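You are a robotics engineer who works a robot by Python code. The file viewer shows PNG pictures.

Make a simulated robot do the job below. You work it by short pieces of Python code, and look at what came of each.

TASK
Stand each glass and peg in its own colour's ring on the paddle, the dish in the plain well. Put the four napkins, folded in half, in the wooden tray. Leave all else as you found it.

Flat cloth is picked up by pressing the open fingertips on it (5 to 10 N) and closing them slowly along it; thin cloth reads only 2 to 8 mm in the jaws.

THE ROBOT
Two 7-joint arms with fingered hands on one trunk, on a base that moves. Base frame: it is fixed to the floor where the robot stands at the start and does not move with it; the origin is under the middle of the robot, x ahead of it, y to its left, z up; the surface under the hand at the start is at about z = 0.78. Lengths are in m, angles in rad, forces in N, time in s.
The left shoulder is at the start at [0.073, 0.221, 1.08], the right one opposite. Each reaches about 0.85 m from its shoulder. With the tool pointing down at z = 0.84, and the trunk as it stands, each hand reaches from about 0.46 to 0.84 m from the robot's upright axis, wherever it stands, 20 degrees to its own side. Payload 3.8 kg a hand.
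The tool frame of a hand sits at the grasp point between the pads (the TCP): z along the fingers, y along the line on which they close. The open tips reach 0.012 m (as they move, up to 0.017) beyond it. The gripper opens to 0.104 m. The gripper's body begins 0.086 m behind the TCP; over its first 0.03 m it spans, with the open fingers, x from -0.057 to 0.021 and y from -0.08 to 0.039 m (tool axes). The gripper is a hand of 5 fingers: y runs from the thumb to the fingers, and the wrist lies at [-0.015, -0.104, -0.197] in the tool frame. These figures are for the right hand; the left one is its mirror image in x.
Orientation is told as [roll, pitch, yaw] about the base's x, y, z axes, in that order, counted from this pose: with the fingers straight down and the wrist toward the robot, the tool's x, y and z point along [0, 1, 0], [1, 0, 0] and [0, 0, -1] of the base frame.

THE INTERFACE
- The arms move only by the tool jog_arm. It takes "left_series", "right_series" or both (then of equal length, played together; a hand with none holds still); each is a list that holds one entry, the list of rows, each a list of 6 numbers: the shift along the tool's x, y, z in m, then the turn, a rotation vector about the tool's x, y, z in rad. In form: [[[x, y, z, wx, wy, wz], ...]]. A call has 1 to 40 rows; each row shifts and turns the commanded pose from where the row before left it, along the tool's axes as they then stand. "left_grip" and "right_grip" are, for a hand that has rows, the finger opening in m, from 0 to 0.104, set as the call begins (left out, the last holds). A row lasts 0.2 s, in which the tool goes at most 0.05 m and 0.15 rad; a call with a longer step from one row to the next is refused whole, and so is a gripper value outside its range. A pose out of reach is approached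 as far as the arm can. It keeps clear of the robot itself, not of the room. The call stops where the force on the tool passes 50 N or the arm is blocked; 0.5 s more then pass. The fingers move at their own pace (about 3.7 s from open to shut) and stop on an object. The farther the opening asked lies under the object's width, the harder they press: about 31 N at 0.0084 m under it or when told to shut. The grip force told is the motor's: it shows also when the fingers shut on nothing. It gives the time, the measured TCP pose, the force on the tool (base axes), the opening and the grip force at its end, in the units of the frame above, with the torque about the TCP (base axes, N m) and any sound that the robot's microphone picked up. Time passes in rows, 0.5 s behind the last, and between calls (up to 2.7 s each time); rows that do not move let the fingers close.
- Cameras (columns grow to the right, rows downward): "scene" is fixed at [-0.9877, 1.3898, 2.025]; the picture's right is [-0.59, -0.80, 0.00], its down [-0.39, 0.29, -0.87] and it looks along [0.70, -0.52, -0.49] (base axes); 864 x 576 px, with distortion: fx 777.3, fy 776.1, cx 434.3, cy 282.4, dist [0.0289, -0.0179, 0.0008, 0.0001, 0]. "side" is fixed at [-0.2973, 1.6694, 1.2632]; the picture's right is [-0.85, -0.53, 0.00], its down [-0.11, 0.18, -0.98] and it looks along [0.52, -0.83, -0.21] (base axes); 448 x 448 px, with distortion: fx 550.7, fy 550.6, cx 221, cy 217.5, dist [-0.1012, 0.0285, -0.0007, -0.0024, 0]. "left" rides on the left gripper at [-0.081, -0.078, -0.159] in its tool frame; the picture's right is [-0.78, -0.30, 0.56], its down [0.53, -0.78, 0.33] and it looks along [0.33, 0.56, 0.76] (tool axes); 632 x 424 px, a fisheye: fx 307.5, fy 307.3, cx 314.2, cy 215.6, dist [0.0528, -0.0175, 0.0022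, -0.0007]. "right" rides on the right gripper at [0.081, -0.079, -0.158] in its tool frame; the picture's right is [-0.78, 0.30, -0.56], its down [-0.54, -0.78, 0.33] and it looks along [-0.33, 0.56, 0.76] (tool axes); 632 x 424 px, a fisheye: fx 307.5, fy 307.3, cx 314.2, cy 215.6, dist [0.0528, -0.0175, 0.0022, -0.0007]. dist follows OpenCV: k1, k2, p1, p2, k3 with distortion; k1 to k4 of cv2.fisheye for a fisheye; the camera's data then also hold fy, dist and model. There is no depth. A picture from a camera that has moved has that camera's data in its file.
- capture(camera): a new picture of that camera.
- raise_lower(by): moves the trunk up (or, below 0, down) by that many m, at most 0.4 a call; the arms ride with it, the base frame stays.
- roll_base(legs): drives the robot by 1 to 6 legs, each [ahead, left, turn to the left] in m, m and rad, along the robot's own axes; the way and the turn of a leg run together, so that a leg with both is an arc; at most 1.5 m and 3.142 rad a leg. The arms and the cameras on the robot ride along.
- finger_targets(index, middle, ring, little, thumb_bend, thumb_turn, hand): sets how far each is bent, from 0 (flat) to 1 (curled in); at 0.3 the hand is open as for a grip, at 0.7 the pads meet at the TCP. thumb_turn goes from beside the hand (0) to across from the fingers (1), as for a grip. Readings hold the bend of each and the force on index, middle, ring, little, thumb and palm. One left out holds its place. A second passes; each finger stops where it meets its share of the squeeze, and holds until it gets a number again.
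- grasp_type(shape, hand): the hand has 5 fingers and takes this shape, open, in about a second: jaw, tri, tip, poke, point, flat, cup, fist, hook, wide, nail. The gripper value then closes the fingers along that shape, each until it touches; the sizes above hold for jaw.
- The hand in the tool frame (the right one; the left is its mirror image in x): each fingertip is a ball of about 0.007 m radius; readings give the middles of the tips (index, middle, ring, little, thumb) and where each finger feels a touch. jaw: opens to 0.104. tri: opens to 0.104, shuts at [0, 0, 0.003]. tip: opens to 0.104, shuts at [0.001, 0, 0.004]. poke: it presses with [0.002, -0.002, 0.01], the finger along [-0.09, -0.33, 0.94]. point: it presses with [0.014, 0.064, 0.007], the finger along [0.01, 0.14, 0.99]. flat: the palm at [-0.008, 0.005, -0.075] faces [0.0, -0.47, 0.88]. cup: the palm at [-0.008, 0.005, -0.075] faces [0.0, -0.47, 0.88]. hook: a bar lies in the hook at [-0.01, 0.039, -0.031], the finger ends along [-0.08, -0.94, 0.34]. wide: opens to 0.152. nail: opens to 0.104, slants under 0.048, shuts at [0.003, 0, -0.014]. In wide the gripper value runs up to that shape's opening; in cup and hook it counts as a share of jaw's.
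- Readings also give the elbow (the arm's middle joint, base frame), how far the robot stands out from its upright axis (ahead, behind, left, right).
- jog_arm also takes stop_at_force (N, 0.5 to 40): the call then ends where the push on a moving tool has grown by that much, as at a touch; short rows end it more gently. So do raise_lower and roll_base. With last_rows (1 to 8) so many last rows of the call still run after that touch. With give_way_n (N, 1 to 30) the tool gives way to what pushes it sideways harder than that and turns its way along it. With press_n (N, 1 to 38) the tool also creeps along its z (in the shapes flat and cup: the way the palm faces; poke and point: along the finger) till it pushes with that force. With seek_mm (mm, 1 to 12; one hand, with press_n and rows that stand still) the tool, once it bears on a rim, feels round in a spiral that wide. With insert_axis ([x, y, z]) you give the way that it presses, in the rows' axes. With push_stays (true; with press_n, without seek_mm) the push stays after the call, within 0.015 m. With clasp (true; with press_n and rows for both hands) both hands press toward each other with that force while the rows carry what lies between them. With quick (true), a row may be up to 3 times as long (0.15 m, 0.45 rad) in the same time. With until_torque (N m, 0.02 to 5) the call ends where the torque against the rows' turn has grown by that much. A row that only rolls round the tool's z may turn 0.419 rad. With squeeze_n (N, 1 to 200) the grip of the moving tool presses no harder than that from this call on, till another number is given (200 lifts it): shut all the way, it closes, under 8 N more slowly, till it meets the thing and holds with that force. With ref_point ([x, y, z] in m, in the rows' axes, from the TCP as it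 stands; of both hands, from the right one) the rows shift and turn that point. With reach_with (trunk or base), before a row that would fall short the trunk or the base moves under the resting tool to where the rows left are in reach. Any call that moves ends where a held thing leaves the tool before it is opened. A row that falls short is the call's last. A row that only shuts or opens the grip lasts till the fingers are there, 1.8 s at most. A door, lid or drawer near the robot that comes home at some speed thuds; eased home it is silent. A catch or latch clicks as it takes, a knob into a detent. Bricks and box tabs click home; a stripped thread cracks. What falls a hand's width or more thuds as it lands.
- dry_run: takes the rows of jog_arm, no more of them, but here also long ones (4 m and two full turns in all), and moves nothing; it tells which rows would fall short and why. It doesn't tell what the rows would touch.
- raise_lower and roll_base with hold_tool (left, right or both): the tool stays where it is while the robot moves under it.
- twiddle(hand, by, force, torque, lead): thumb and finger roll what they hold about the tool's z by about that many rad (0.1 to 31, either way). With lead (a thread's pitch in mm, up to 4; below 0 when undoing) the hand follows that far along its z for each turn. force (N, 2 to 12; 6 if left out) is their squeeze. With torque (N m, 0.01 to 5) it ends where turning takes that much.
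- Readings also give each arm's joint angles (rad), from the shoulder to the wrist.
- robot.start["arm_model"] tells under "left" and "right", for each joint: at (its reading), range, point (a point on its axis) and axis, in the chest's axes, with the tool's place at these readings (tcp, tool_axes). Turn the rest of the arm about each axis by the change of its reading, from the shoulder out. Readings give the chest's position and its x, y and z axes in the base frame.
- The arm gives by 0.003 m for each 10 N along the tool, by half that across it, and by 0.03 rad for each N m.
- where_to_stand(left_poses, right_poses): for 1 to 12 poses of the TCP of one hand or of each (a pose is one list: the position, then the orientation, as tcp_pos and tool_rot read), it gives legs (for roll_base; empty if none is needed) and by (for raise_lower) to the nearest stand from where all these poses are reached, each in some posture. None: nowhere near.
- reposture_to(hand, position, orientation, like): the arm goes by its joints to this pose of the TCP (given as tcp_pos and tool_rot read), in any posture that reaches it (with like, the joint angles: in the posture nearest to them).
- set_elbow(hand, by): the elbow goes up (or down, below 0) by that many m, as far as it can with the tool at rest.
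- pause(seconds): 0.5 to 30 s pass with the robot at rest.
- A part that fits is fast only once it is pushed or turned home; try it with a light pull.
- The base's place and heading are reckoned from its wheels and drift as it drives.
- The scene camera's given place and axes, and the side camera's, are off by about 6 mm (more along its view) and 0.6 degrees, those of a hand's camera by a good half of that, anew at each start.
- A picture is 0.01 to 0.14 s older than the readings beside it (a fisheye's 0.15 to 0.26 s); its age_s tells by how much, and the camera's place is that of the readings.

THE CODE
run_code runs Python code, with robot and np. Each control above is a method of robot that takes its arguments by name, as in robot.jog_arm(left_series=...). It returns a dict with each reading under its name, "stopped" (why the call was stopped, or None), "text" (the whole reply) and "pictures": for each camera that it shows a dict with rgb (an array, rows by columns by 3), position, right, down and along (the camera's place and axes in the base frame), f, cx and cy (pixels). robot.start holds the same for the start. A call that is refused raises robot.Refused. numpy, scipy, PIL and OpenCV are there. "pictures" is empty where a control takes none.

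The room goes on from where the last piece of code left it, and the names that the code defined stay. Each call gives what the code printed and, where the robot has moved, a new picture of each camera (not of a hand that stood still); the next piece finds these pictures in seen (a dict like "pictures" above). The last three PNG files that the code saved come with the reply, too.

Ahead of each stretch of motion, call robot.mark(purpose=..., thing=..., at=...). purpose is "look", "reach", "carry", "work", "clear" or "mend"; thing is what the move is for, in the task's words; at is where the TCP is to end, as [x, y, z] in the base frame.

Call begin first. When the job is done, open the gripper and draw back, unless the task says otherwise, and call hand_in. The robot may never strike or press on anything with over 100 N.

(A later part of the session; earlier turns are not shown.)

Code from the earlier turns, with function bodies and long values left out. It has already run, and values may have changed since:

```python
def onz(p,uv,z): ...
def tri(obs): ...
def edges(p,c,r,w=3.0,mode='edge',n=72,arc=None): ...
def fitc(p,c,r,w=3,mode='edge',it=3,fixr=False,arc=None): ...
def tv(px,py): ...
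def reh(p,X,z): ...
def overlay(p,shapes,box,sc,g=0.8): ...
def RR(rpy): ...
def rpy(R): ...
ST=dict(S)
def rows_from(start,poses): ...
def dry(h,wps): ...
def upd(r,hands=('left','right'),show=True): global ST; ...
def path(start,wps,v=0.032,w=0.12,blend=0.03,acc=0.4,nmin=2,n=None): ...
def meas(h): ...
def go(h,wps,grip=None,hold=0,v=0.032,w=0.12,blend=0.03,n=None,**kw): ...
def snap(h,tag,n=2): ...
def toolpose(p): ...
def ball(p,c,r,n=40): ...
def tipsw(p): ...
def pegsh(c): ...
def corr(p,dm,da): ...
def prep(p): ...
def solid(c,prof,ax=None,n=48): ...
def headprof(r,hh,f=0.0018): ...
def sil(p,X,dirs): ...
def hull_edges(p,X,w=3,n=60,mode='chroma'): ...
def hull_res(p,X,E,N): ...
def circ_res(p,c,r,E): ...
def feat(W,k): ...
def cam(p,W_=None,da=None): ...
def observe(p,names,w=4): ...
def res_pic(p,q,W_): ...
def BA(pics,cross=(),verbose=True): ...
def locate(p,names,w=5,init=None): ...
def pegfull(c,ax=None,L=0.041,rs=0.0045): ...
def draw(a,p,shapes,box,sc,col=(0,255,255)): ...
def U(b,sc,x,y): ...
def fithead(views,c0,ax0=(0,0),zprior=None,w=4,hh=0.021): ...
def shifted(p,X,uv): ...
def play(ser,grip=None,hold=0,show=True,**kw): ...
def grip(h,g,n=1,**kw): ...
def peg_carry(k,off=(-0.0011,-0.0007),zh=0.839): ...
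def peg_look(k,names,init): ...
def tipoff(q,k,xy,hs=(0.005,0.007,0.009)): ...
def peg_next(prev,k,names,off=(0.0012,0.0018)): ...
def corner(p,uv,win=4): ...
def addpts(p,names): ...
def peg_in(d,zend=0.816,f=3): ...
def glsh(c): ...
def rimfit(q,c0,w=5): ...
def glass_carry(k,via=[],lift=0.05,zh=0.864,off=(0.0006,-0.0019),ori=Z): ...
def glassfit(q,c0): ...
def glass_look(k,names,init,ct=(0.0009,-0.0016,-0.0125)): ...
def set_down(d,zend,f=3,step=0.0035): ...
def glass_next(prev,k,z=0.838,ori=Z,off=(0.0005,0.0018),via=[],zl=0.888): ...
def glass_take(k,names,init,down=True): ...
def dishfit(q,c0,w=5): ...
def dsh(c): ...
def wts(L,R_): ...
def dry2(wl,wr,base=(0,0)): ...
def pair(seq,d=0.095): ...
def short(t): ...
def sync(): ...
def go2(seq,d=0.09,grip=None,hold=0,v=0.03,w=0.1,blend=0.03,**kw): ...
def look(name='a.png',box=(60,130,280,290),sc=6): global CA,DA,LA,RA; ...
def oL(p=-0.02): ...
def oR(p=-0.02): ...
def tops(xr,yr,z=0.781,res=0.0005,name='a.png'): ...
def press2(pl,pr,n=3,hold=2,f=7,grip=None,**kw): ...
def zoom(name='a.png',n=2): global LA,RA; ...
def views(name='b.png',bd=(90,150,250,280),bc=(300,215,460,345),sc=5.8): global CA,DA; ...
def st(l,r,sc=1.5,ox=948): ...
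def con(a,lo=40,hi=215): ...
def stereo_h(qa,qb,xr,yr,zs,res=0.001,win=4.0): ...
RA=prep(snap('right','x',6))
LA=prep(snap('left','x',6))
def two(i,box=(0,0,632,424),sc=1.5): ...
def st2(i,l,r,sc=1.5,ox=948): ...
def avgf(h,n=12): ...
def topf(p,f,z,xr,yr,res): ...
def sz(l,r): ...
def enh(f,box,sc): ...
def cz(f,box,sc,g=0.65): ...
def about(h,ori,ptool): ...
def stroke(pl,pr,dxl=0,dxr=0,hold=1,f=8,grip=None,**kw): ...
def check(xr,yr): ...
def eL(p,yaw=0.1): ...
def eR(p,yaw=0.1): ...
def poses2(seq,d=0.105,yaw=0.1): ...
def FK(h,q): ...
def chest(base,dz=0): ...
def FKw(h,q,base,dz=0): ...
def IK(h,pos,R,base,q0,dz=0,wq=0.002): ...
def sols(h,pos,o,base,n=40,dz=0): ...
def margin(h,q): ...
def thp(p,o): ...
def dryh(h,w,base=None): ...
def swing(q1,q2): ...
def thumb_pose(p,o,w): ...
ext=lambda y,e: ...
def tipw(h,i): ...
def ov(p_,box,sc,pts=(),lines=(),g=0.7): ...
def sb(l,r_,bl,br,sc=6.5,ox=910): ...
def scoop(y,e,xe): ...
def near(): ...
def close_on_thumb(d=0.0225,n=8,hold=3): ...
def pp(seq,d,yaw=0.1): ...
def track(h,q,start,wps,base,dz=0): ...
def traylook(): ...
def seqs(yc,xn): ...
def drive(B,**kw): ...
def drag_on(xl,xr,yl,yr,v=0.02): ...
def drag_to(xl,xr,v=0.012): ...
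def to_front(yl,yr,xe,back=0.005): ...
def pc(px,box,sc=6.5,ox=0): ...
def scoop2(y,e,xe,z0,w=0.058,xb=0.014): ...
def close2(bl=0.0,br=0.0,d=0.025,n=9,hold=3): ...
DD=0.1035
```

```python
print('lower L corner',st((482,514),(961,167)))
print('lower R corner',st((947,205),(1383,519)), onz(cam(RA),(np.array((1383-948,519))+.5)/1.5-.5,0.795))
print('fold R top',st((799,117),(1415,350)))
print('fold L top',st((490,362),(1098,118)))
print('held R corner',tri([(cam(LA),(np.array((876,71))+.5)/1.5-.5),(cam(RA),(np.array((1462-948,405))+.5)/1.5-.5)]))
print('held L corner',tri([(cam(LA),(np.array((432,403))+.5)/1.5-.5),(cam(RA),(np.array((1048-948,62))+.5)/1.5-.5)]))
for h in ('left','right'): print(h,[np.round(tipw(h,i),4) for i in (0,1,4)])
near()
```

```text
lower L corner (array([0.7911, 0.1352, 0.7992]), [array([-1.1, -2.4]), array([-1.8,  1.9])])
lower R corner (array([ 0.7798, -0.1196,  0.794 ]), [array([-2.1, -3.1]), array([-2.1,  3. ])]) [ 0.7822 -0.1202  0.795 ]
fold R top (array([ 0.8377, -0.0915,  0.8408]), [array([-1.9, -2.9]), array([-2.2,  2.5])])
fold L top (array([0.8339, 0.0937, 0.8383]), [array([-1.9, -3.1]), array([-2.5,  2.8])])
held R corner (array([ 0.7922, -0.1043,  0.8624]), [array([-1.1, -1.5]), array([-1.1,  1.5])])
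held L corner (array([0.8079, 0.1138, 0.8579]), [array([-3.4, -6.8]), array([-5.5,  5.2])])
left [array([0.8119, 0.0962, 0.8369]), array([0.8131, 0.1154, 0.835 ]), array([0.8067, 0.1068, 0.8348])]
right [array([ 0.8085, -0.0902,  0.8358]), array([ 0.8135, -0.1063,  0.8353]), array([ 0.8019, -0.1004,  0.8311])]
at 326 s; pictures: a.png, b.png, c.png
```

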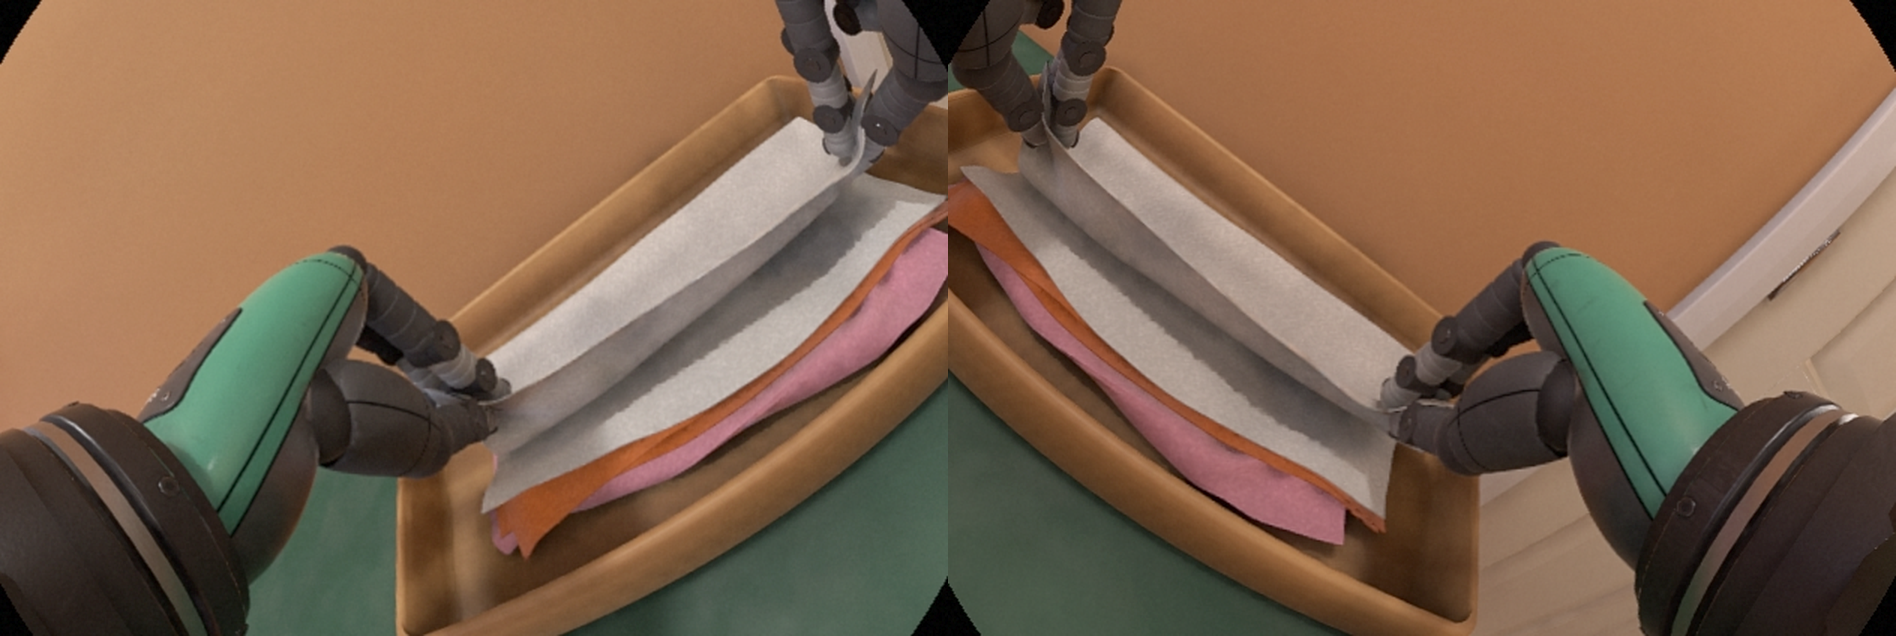

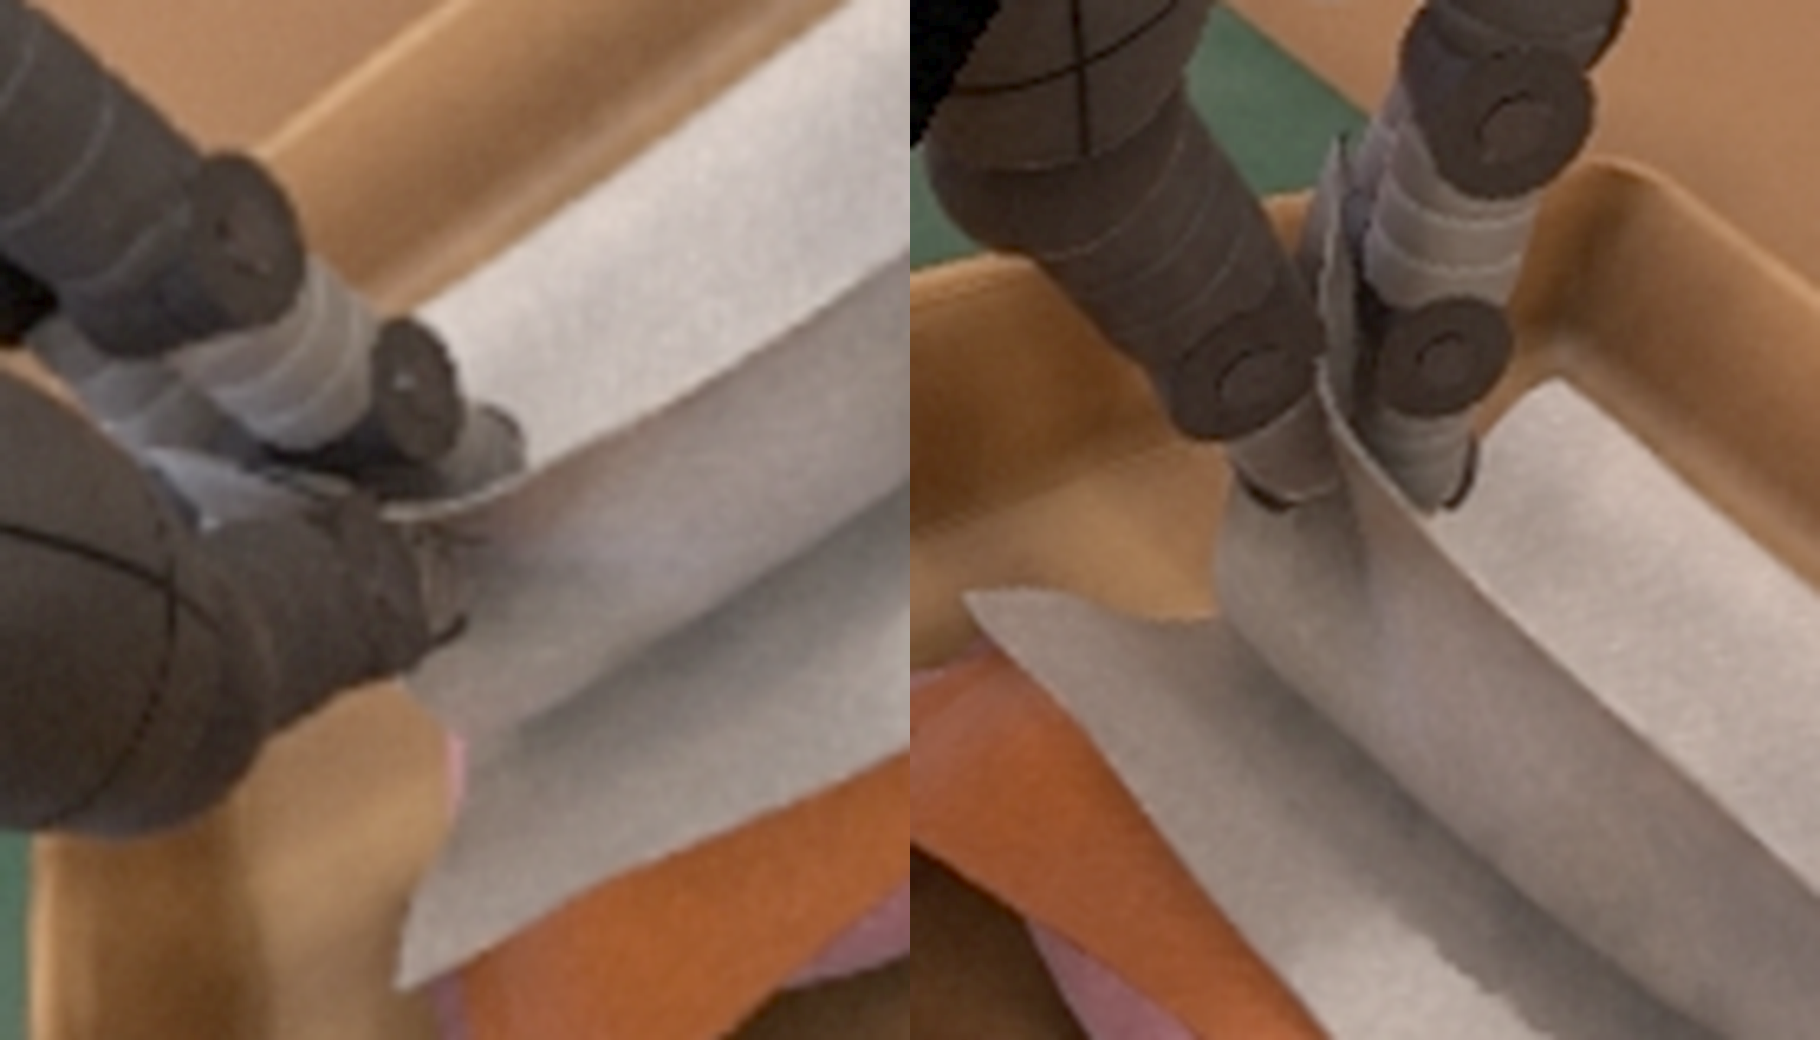

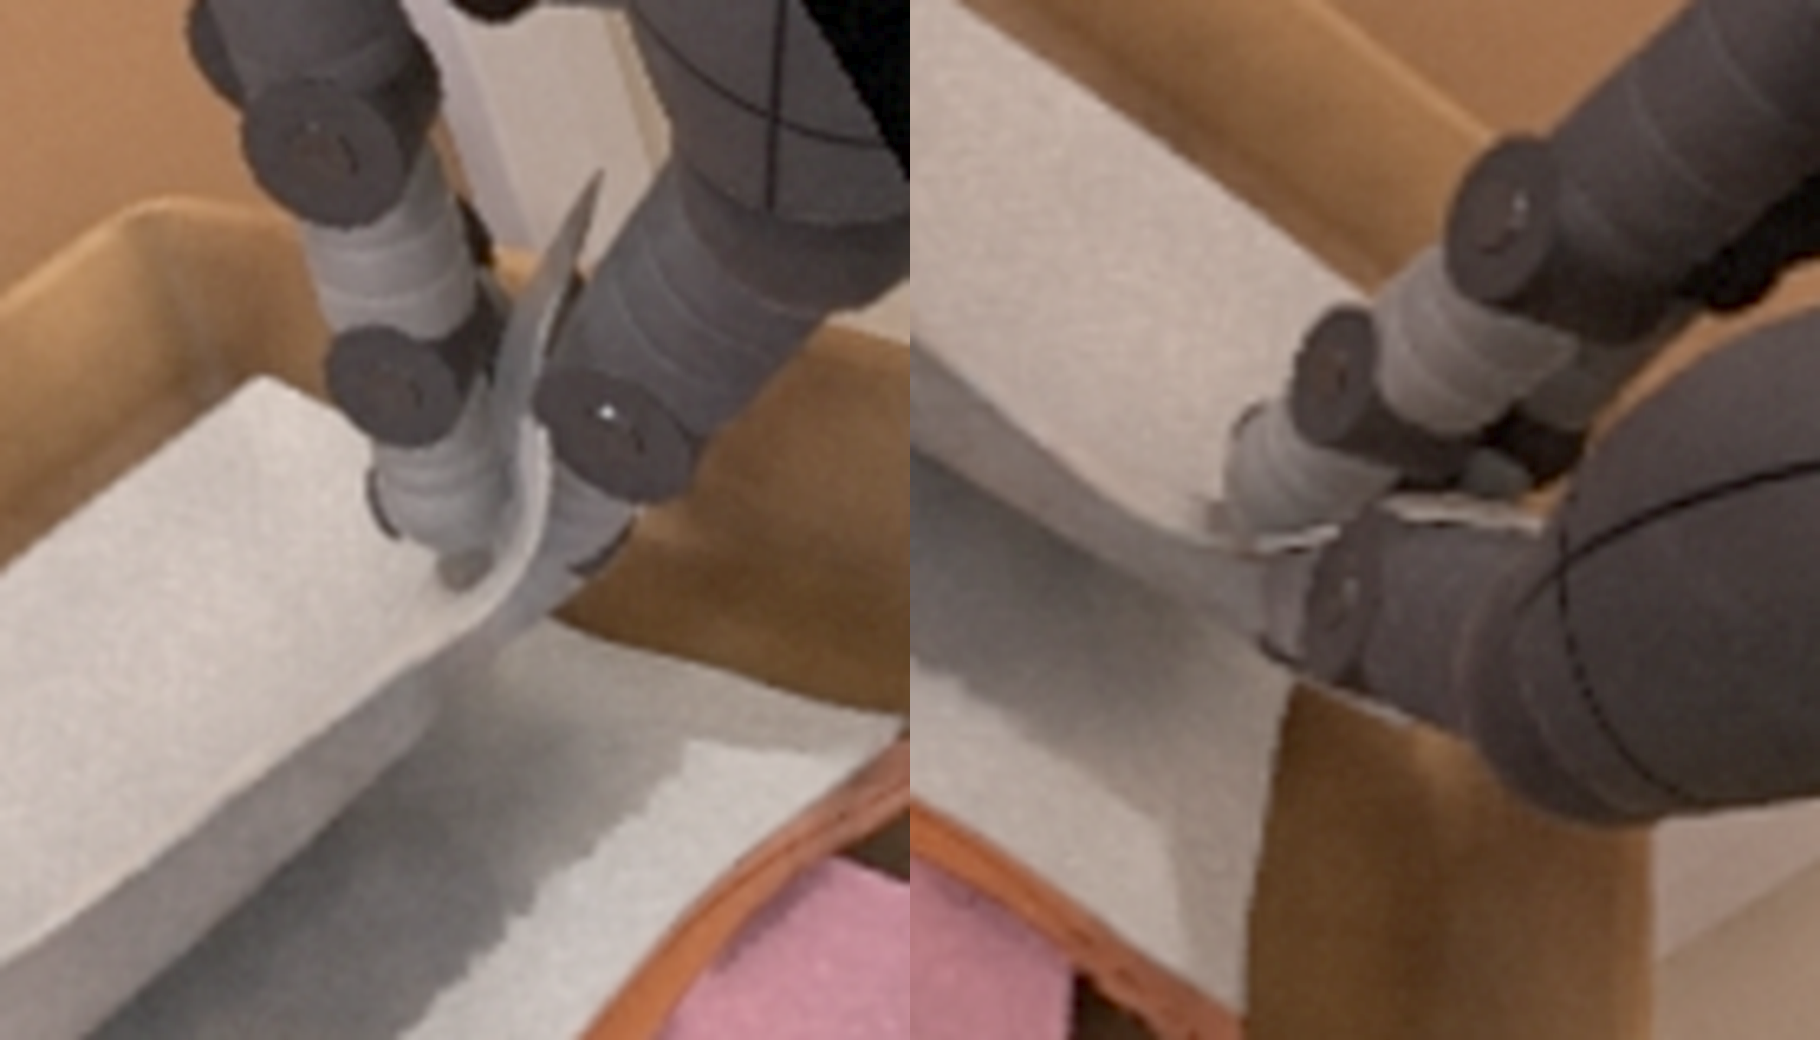

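```python
def ony(c,uv,y):
    o=np.array(c['position']) if isinstance(c,dict) and 'position' in c else None
    a=onz(c,uv,0.8);b=onz(c,uv,0.9);t=(y-a[1])/(b[1]-a[1]);return a+t*(b-a)
cR,cL=cam(RA),cam(LA)
print('left edge (y 0.131)')
for p in [(965,595),(1080,598),(1170,620),(1225,615),(1215,570),(1235,480),(1300,270),(1345,135),(1480,455),(1555,380)]:
    print(p,np.round(ony(cR,pc(p,(0,20),ox=910),0.131),4),np.round(ony(cR,pc(p,(0,20),ox=910),0.123),4))
print('right edge (y -0.122)')
for p in [(905,718),(700,670),(550,620),(603,170),(335,410),(262,378)]:
    print(p,np.round(ony(cL,pc(p,(492,20)),-0.122),4),np.round(ony(cL,pc(p,(492,20)),-0.114),4))
views('b.png',bd=(160,205,230,245),bc=(385,240,455,300),sc=13)
```

```text
left edge (y 0.131)
(965, 595) [0.7888 0.131  0.8043] [0.7824 0.123  0.8115]
(1080, 598) [0.8066 0.131  0.7975] [0.7994 0.123  0.805 ]
(1170, 620) [0.8228 0.131  0.7886] [0.8147 0.123  0.7966]
(1225, 615) [0.8327 0.131  0.7858] [0.8242 0.123  0.794 ]
(1215, 570) [0.8289 0.131  0.7938] [0.8205 0.123  0.8016]
(1235, 480) [0.8284 0.131  0.8068] [0.8201 0.123  0.8139]
(1300, 270) [0.8291 0.131  0.8345] [0.8207 0.123  0.8402]
(1345, 135) [0.829  0.131  0.8513] [0.8206 0.123  0.8562]
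(1480, 455) [0.8758 0.131  0.7982] [0.8651 0.123  0.8057]
(1555, 380) [0.8867 0.131  0.8081] [0.8754 0.123  0.8151]
right edge (y -0.122)
(905, 718) [ 0.7797 -0.122   0.7954] [ 0.7737 -0.114   0.8031]
(700, 670) [ 0.8103 -0.122   0.7893] [ 0.8028 -0.114   0.7973]
(550, 620) [ 0.8353 -0.122   0.7874] [ 0.8265 -0.114   0.7955]
(603, 170) [ 0.8071 -0.122   0.8519] [ 0.7998 -0.114   0.8567]
(335, 410) [ 0.866  -0.122   0.8104] [ 0.8557 -0.114   0.8173]
(262, 378) [ 0.8793 -0.122   0.8126] [ 0.8683 -0.114   0.8194]
Traceback (most recent call last):
  File "code136", line 11, in <module>
    views('b.png',bd=(160,205,230,245),bc=(385,240,455,300),sc=13)
    ~~~~~^^^^^^^^^^^^^^^^^^^^^^^^^^^^^^^^^^^^^^^^^^^^^^^^^^^^^^^^^
  File "code59", line 5, in views
    Image.fromarray(np.hstack([crop(DA,bd,sc,0.7),crop(CA,bc,sc,0.7)])).save(name)
                    ~~~~~~~~~^^^^^^^^^^^^^^^^^^^^^^^^^^^^^^^^^^^^^^^^^
ValueError: all the input array dimensions except for the concatenation axis must match exactly, but along dimension 0, the array at index 0 has size 520 and the array at index 1 has size 780
at 326 s; pictures: none, as the robot has not moved
```

```python
r=go2(pp([(0.802,.007,.825,-.5)],DD),v=0.01)
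robot.mark(purpose='clear',thing='white napkin',at=[0.755,0.11,0.90])
r=play({'left':[],'right':[]},0.022,4)
r=go2(pp([(0.780,0.007,0.829,-0.5),(0.765,0.007,0.848,-0.5),(0.755,0.007,0.90,-0.45)],DD),v=0.012,blend=0.01)
traylook()
```

```text
left t 327.3 pos [0.803, 0.1095, 0.8259] rot [-0.002, -0.496, -0.096] F [-0.5, -0.9, 0.0] T [0.01, -0.05, 0.04] w 0.0 gf 20.3 ff [0.0, 0.0, 0.0, 0.0, 0.1, 0.0]
right t 327.3 pos [0.8026, -0.096, 0.8261] rot [0.0, -0.499, 0.096] F [0.2, 1.1, 0.4] T [0.01, 0.07, -0.02] w 0.0 gf 20.4 ff [0.0, 0.0, 0.1, 0.0, 0.0, 0.1]
   err mm [ 1.  -1.   0.9] rot [-0.001  0.004  0.003]
   err mm [0.6 0.5 1.1] rot [-0.     0.001 -0.004]
left t 328.9 pos [0.803, 0.1098, 0.8259] rot [-0.002, -0.494, -0.098] F [-0.2, -0.1, 0.2] T [0.02, 0.01, 0.02] w 0.0238 gf 0.0 ff [0.0, 0.0, 0.1, 0.0, 0.0, 0.0]
right t 328.9 pos [0.8026, -0.0964, 0.8259] rot [0.0, -0.497, 0.096] F [0.2, 0.1, 0.4] T [0.01, 0.08, -0.01] w 0.0229 gf 0.0 ff [0.0, 0.1, 0.0, 0.0, 0.0, 0.1]
   err mm [ 1.  -0.7  0.9] rot [-0.001  0.006  0.001]
   err mm [0.6 0.1 0.9] rot [-0.     0.003 -0.004]
left t 331.5 pos [0.7555, 0.1103, 0.9012] rot [0.006, -0.452, -0.1] F [-0.1, -0.3, 0.0] T [0.03, 0.0, 0.05] w 0.0238 gf 0.0 ff [0.0, 0.0, 0.0, 0.0, 0.1, 0.0]
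right t 331.5 pos [0.7551, -0.0967, 0.9009] rot [0.0, -0.457, 0.101] F [0.5, 0.4, 0.1] T [-0.02, 0.07, -0.05] w 0.0229 gf 0.0 ff [0.0, 0.0, 0.0, 0.0, 0.0, 0.1]
   err mm [ 0.5 -0.2  1.2] rot [ 0.005 -0.003  0.003]
   err mm [ 0.1 -0.2  0.9] rot [ 0.001 -0.007  0.001]
at 332 s; pictures: scene, right, left, side, a.png, b.png, c.png
```

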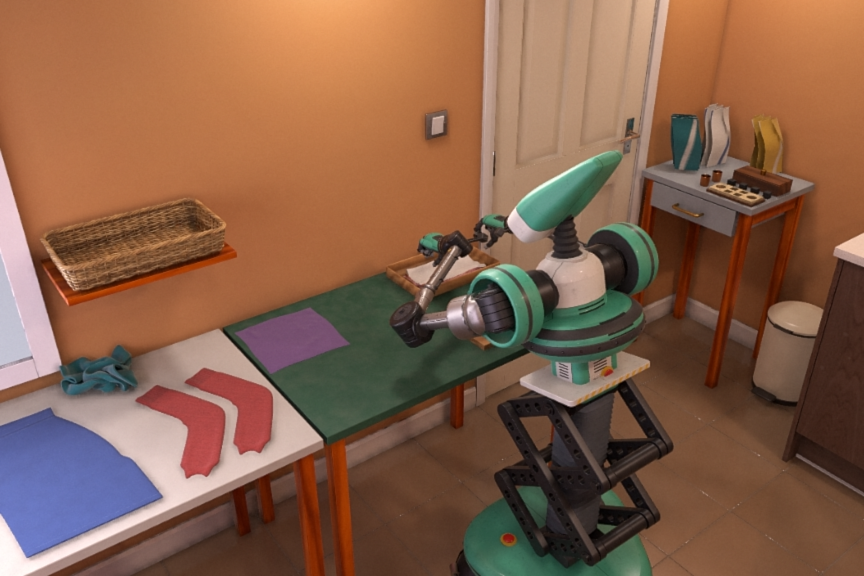

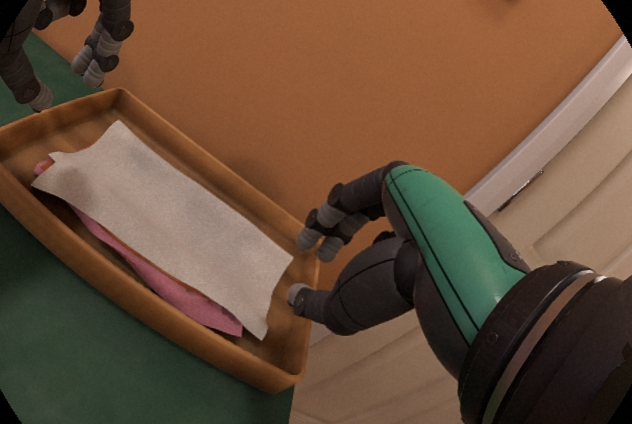

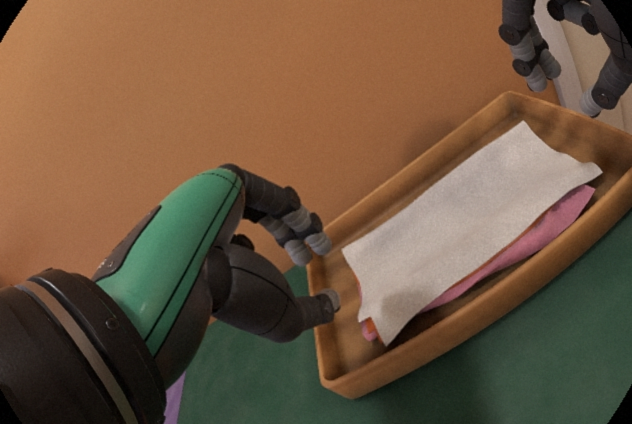

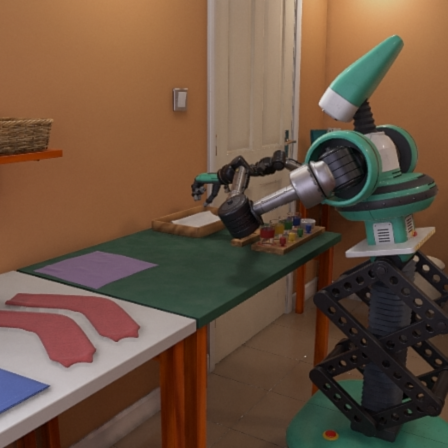

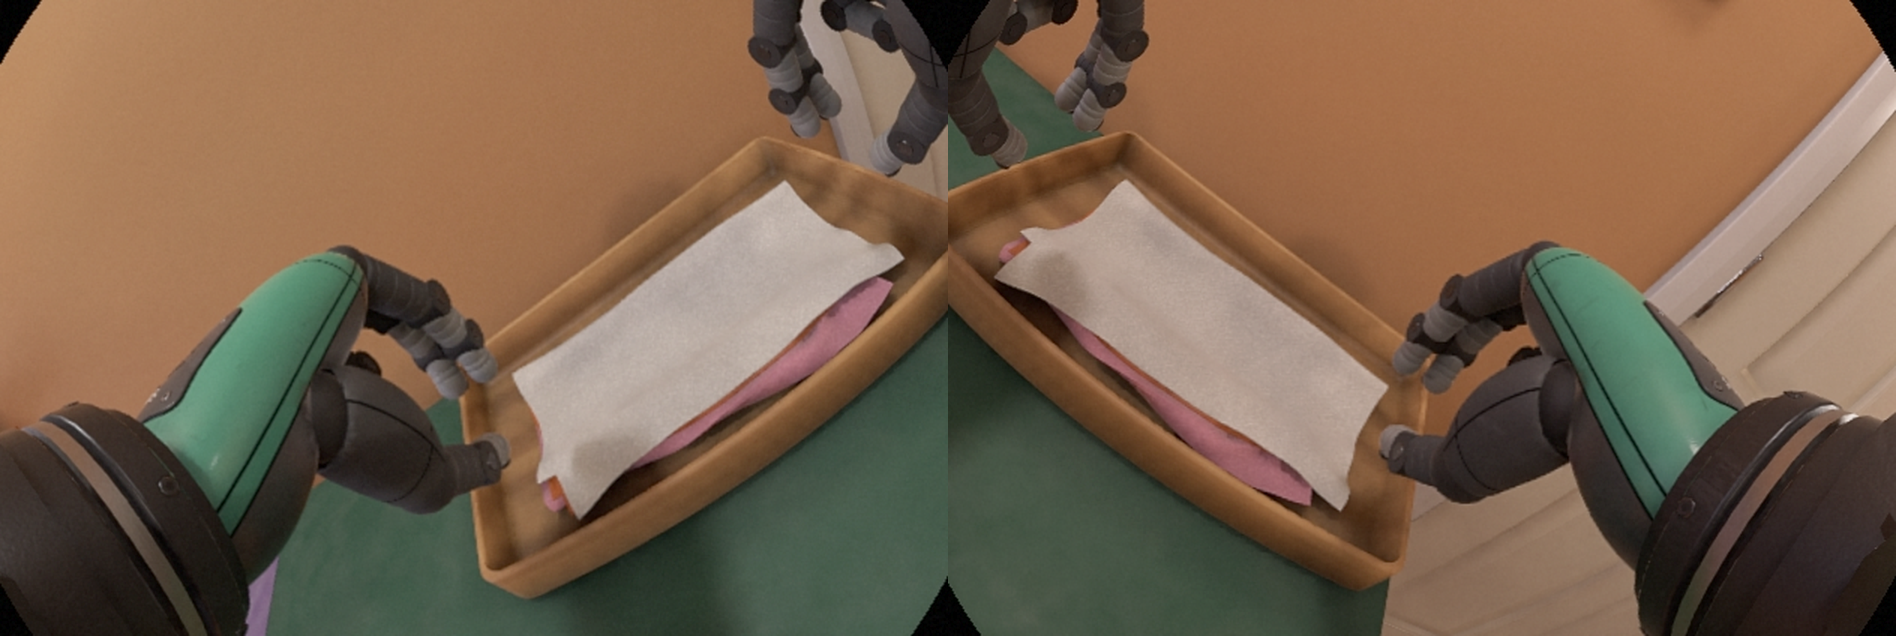

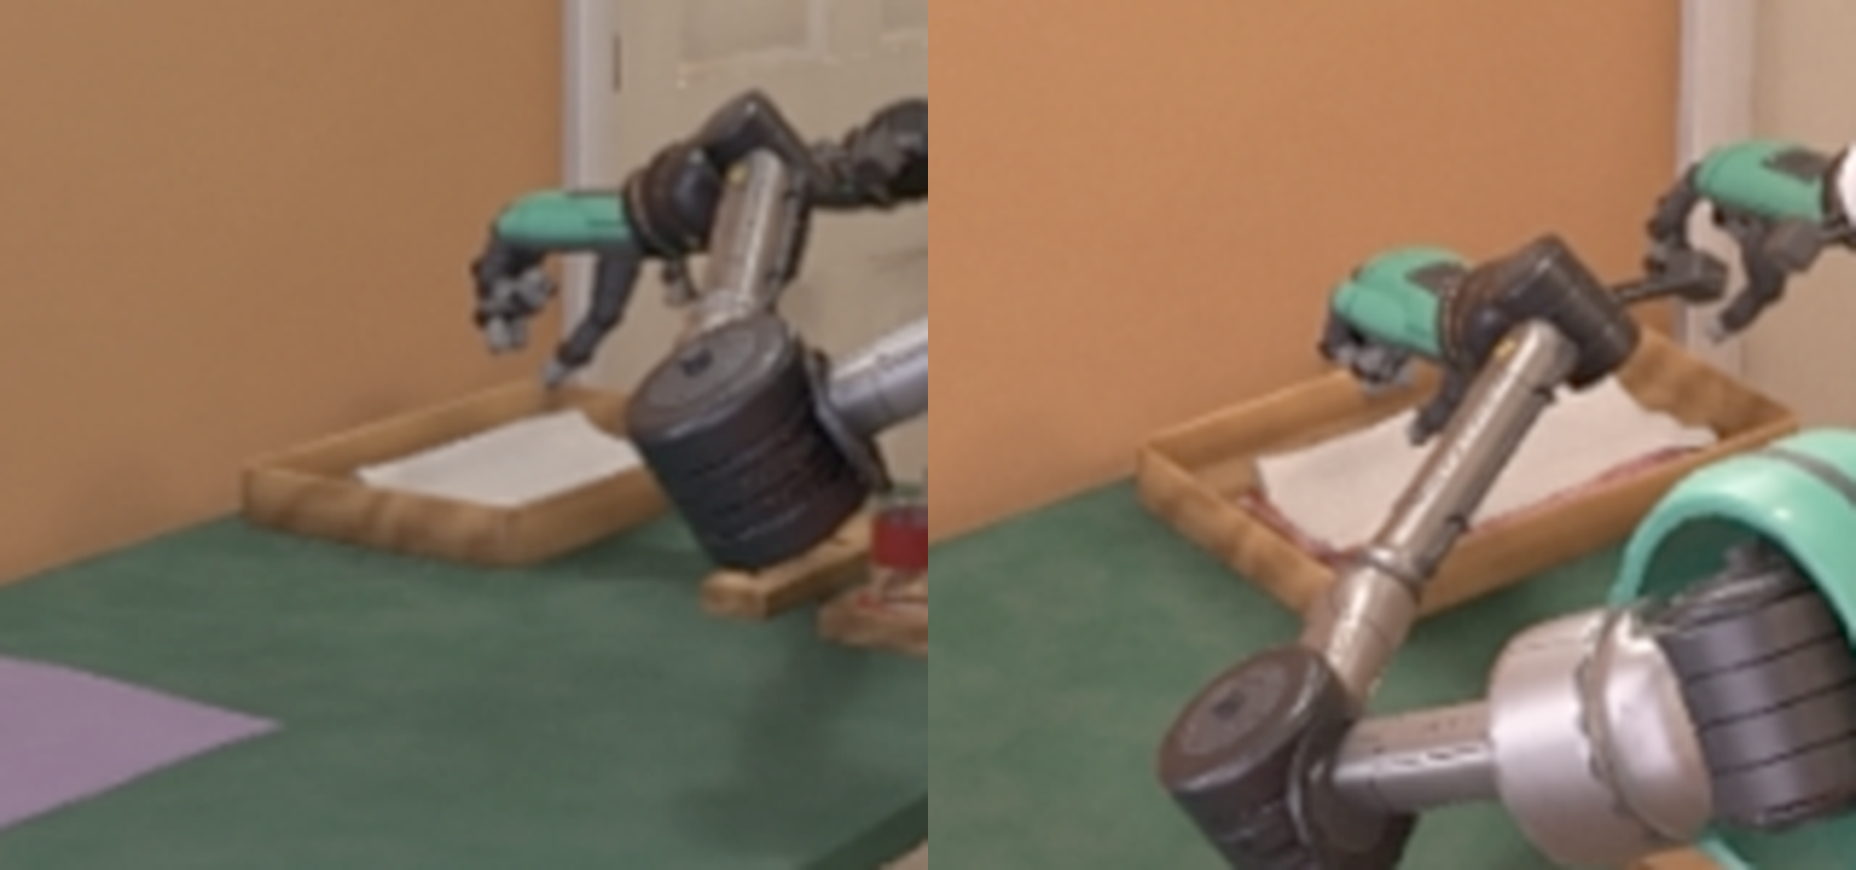

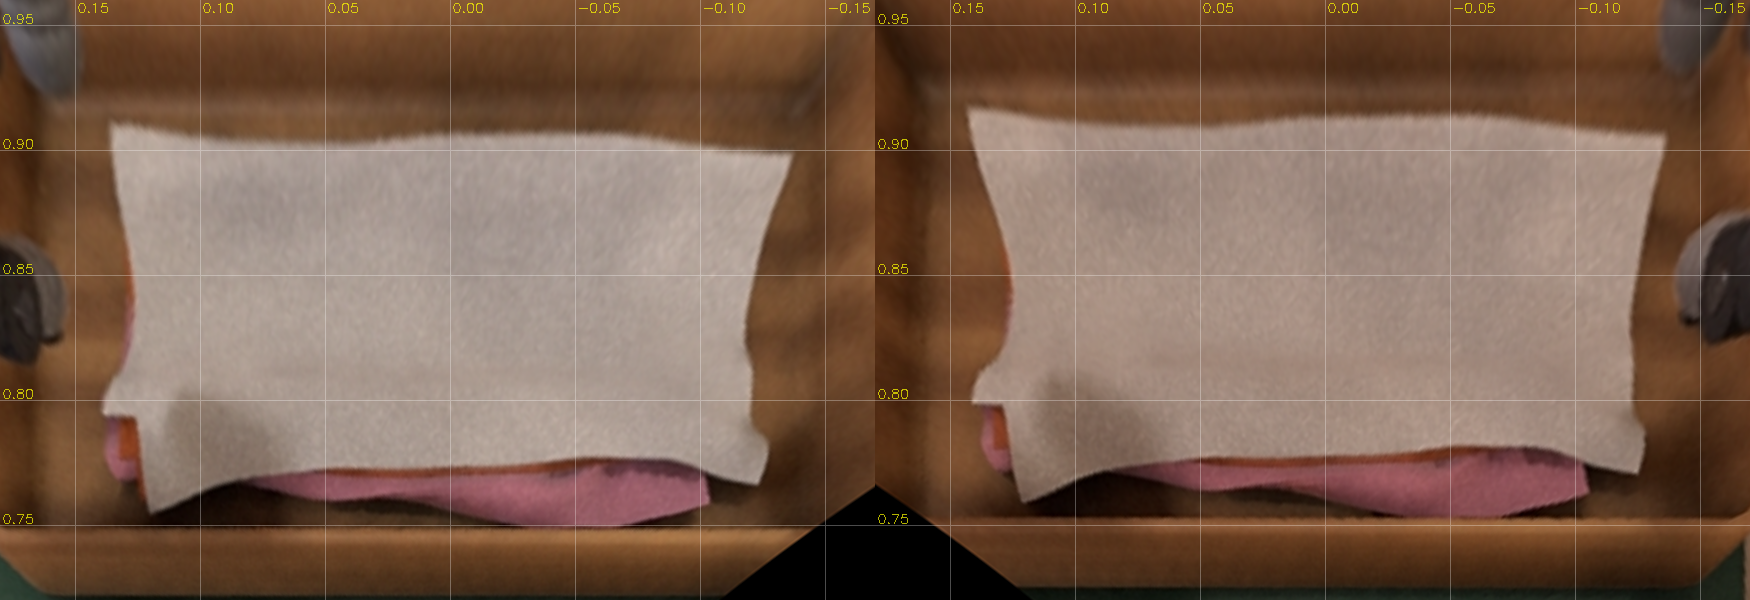

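```python
robot.mark(purpose='mend',thing='white napkin',at=[0.882,0.108,0.816])
P_=-0.45
r=go2(([(np.array([0.835,0.108,0.865]),eL(P_)),(thumb_pose([0.842,0.108,0.811],eL(P_),0.023),eL(P_))],[(np.array([0.835,-0.097,0.865]),eR(P_)),(thumb_pose([0.842,-0.097,0.811],eR(P_),0.023),eR(P_))]),v=0.018,blend=0.02)
r=play({'left':[],'right':[]},hold=4,press_n=1.5,push_stays=True)
print(tipw('left',4),tipw('right',4))
traylook()
```

```text
left t 334.0 pos [0.8581, 0.106, 0.8226] rot [0.006, -0.451, -0.101] F [-0.2, -0.1, -0.1] T [0.03, -0.02, 0.03] w 0.0238 gf 0.0 ff [0.0, 0.0, 0.0, 0.0, 0.0, 0.0]
right t 334.0 pos [0.8575, -0.0954, 0.823] rot [0.0, -0.454, 0.103] F [0.4, 0.8, 0.0] T [-0.05, 0.02, -0.07] w 0.0229 gf 0.1 ff [0.1, 0.0, 0.1, 0.1, 0.0, 0.0]
   err mm [ 0.8 -0.5  0.9] rot [ 0.005 -0.002  0.002]
   err mm [0.2 0.1 1.3] rot [ 0.    -0.004  0.003]
left t 335.2 pos [0.8589, 0.1057, 0.8206] rot [0.006, -0.451, -0.101] F [-0.3, 0.0, 0.2] T [0.01, 0.0, 0.01] w 0.0238 gf 0.1 ff [0.0, 0.0, 0.0, 0.0, 0.0, 0.0]
right t 335.2 pos [0.859, -0.0954, 0.8203] rot [0.0, -0.452, 0.103] F [-0.3, 1.1, 0.1] T [-0.08, 0.0, -0.12] w 0.0229 gf 0.0 ff [0.1, 0.1, 0.0, 0.0, 0.0, 0.0]
   err mm [ 0.7 -0.7  0.9] rot [ 0.005 -0.002  0.002]
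   err mm [ 0.6 -0.   0.8] rot [ 0.    -0.002  0.003]
[0.8435 0.1074 0.8103] [ 0.8435 -0.0971  0.8098]
at 335 s; pictures: scene, right, left, side, a.png, b.png, c.png
```

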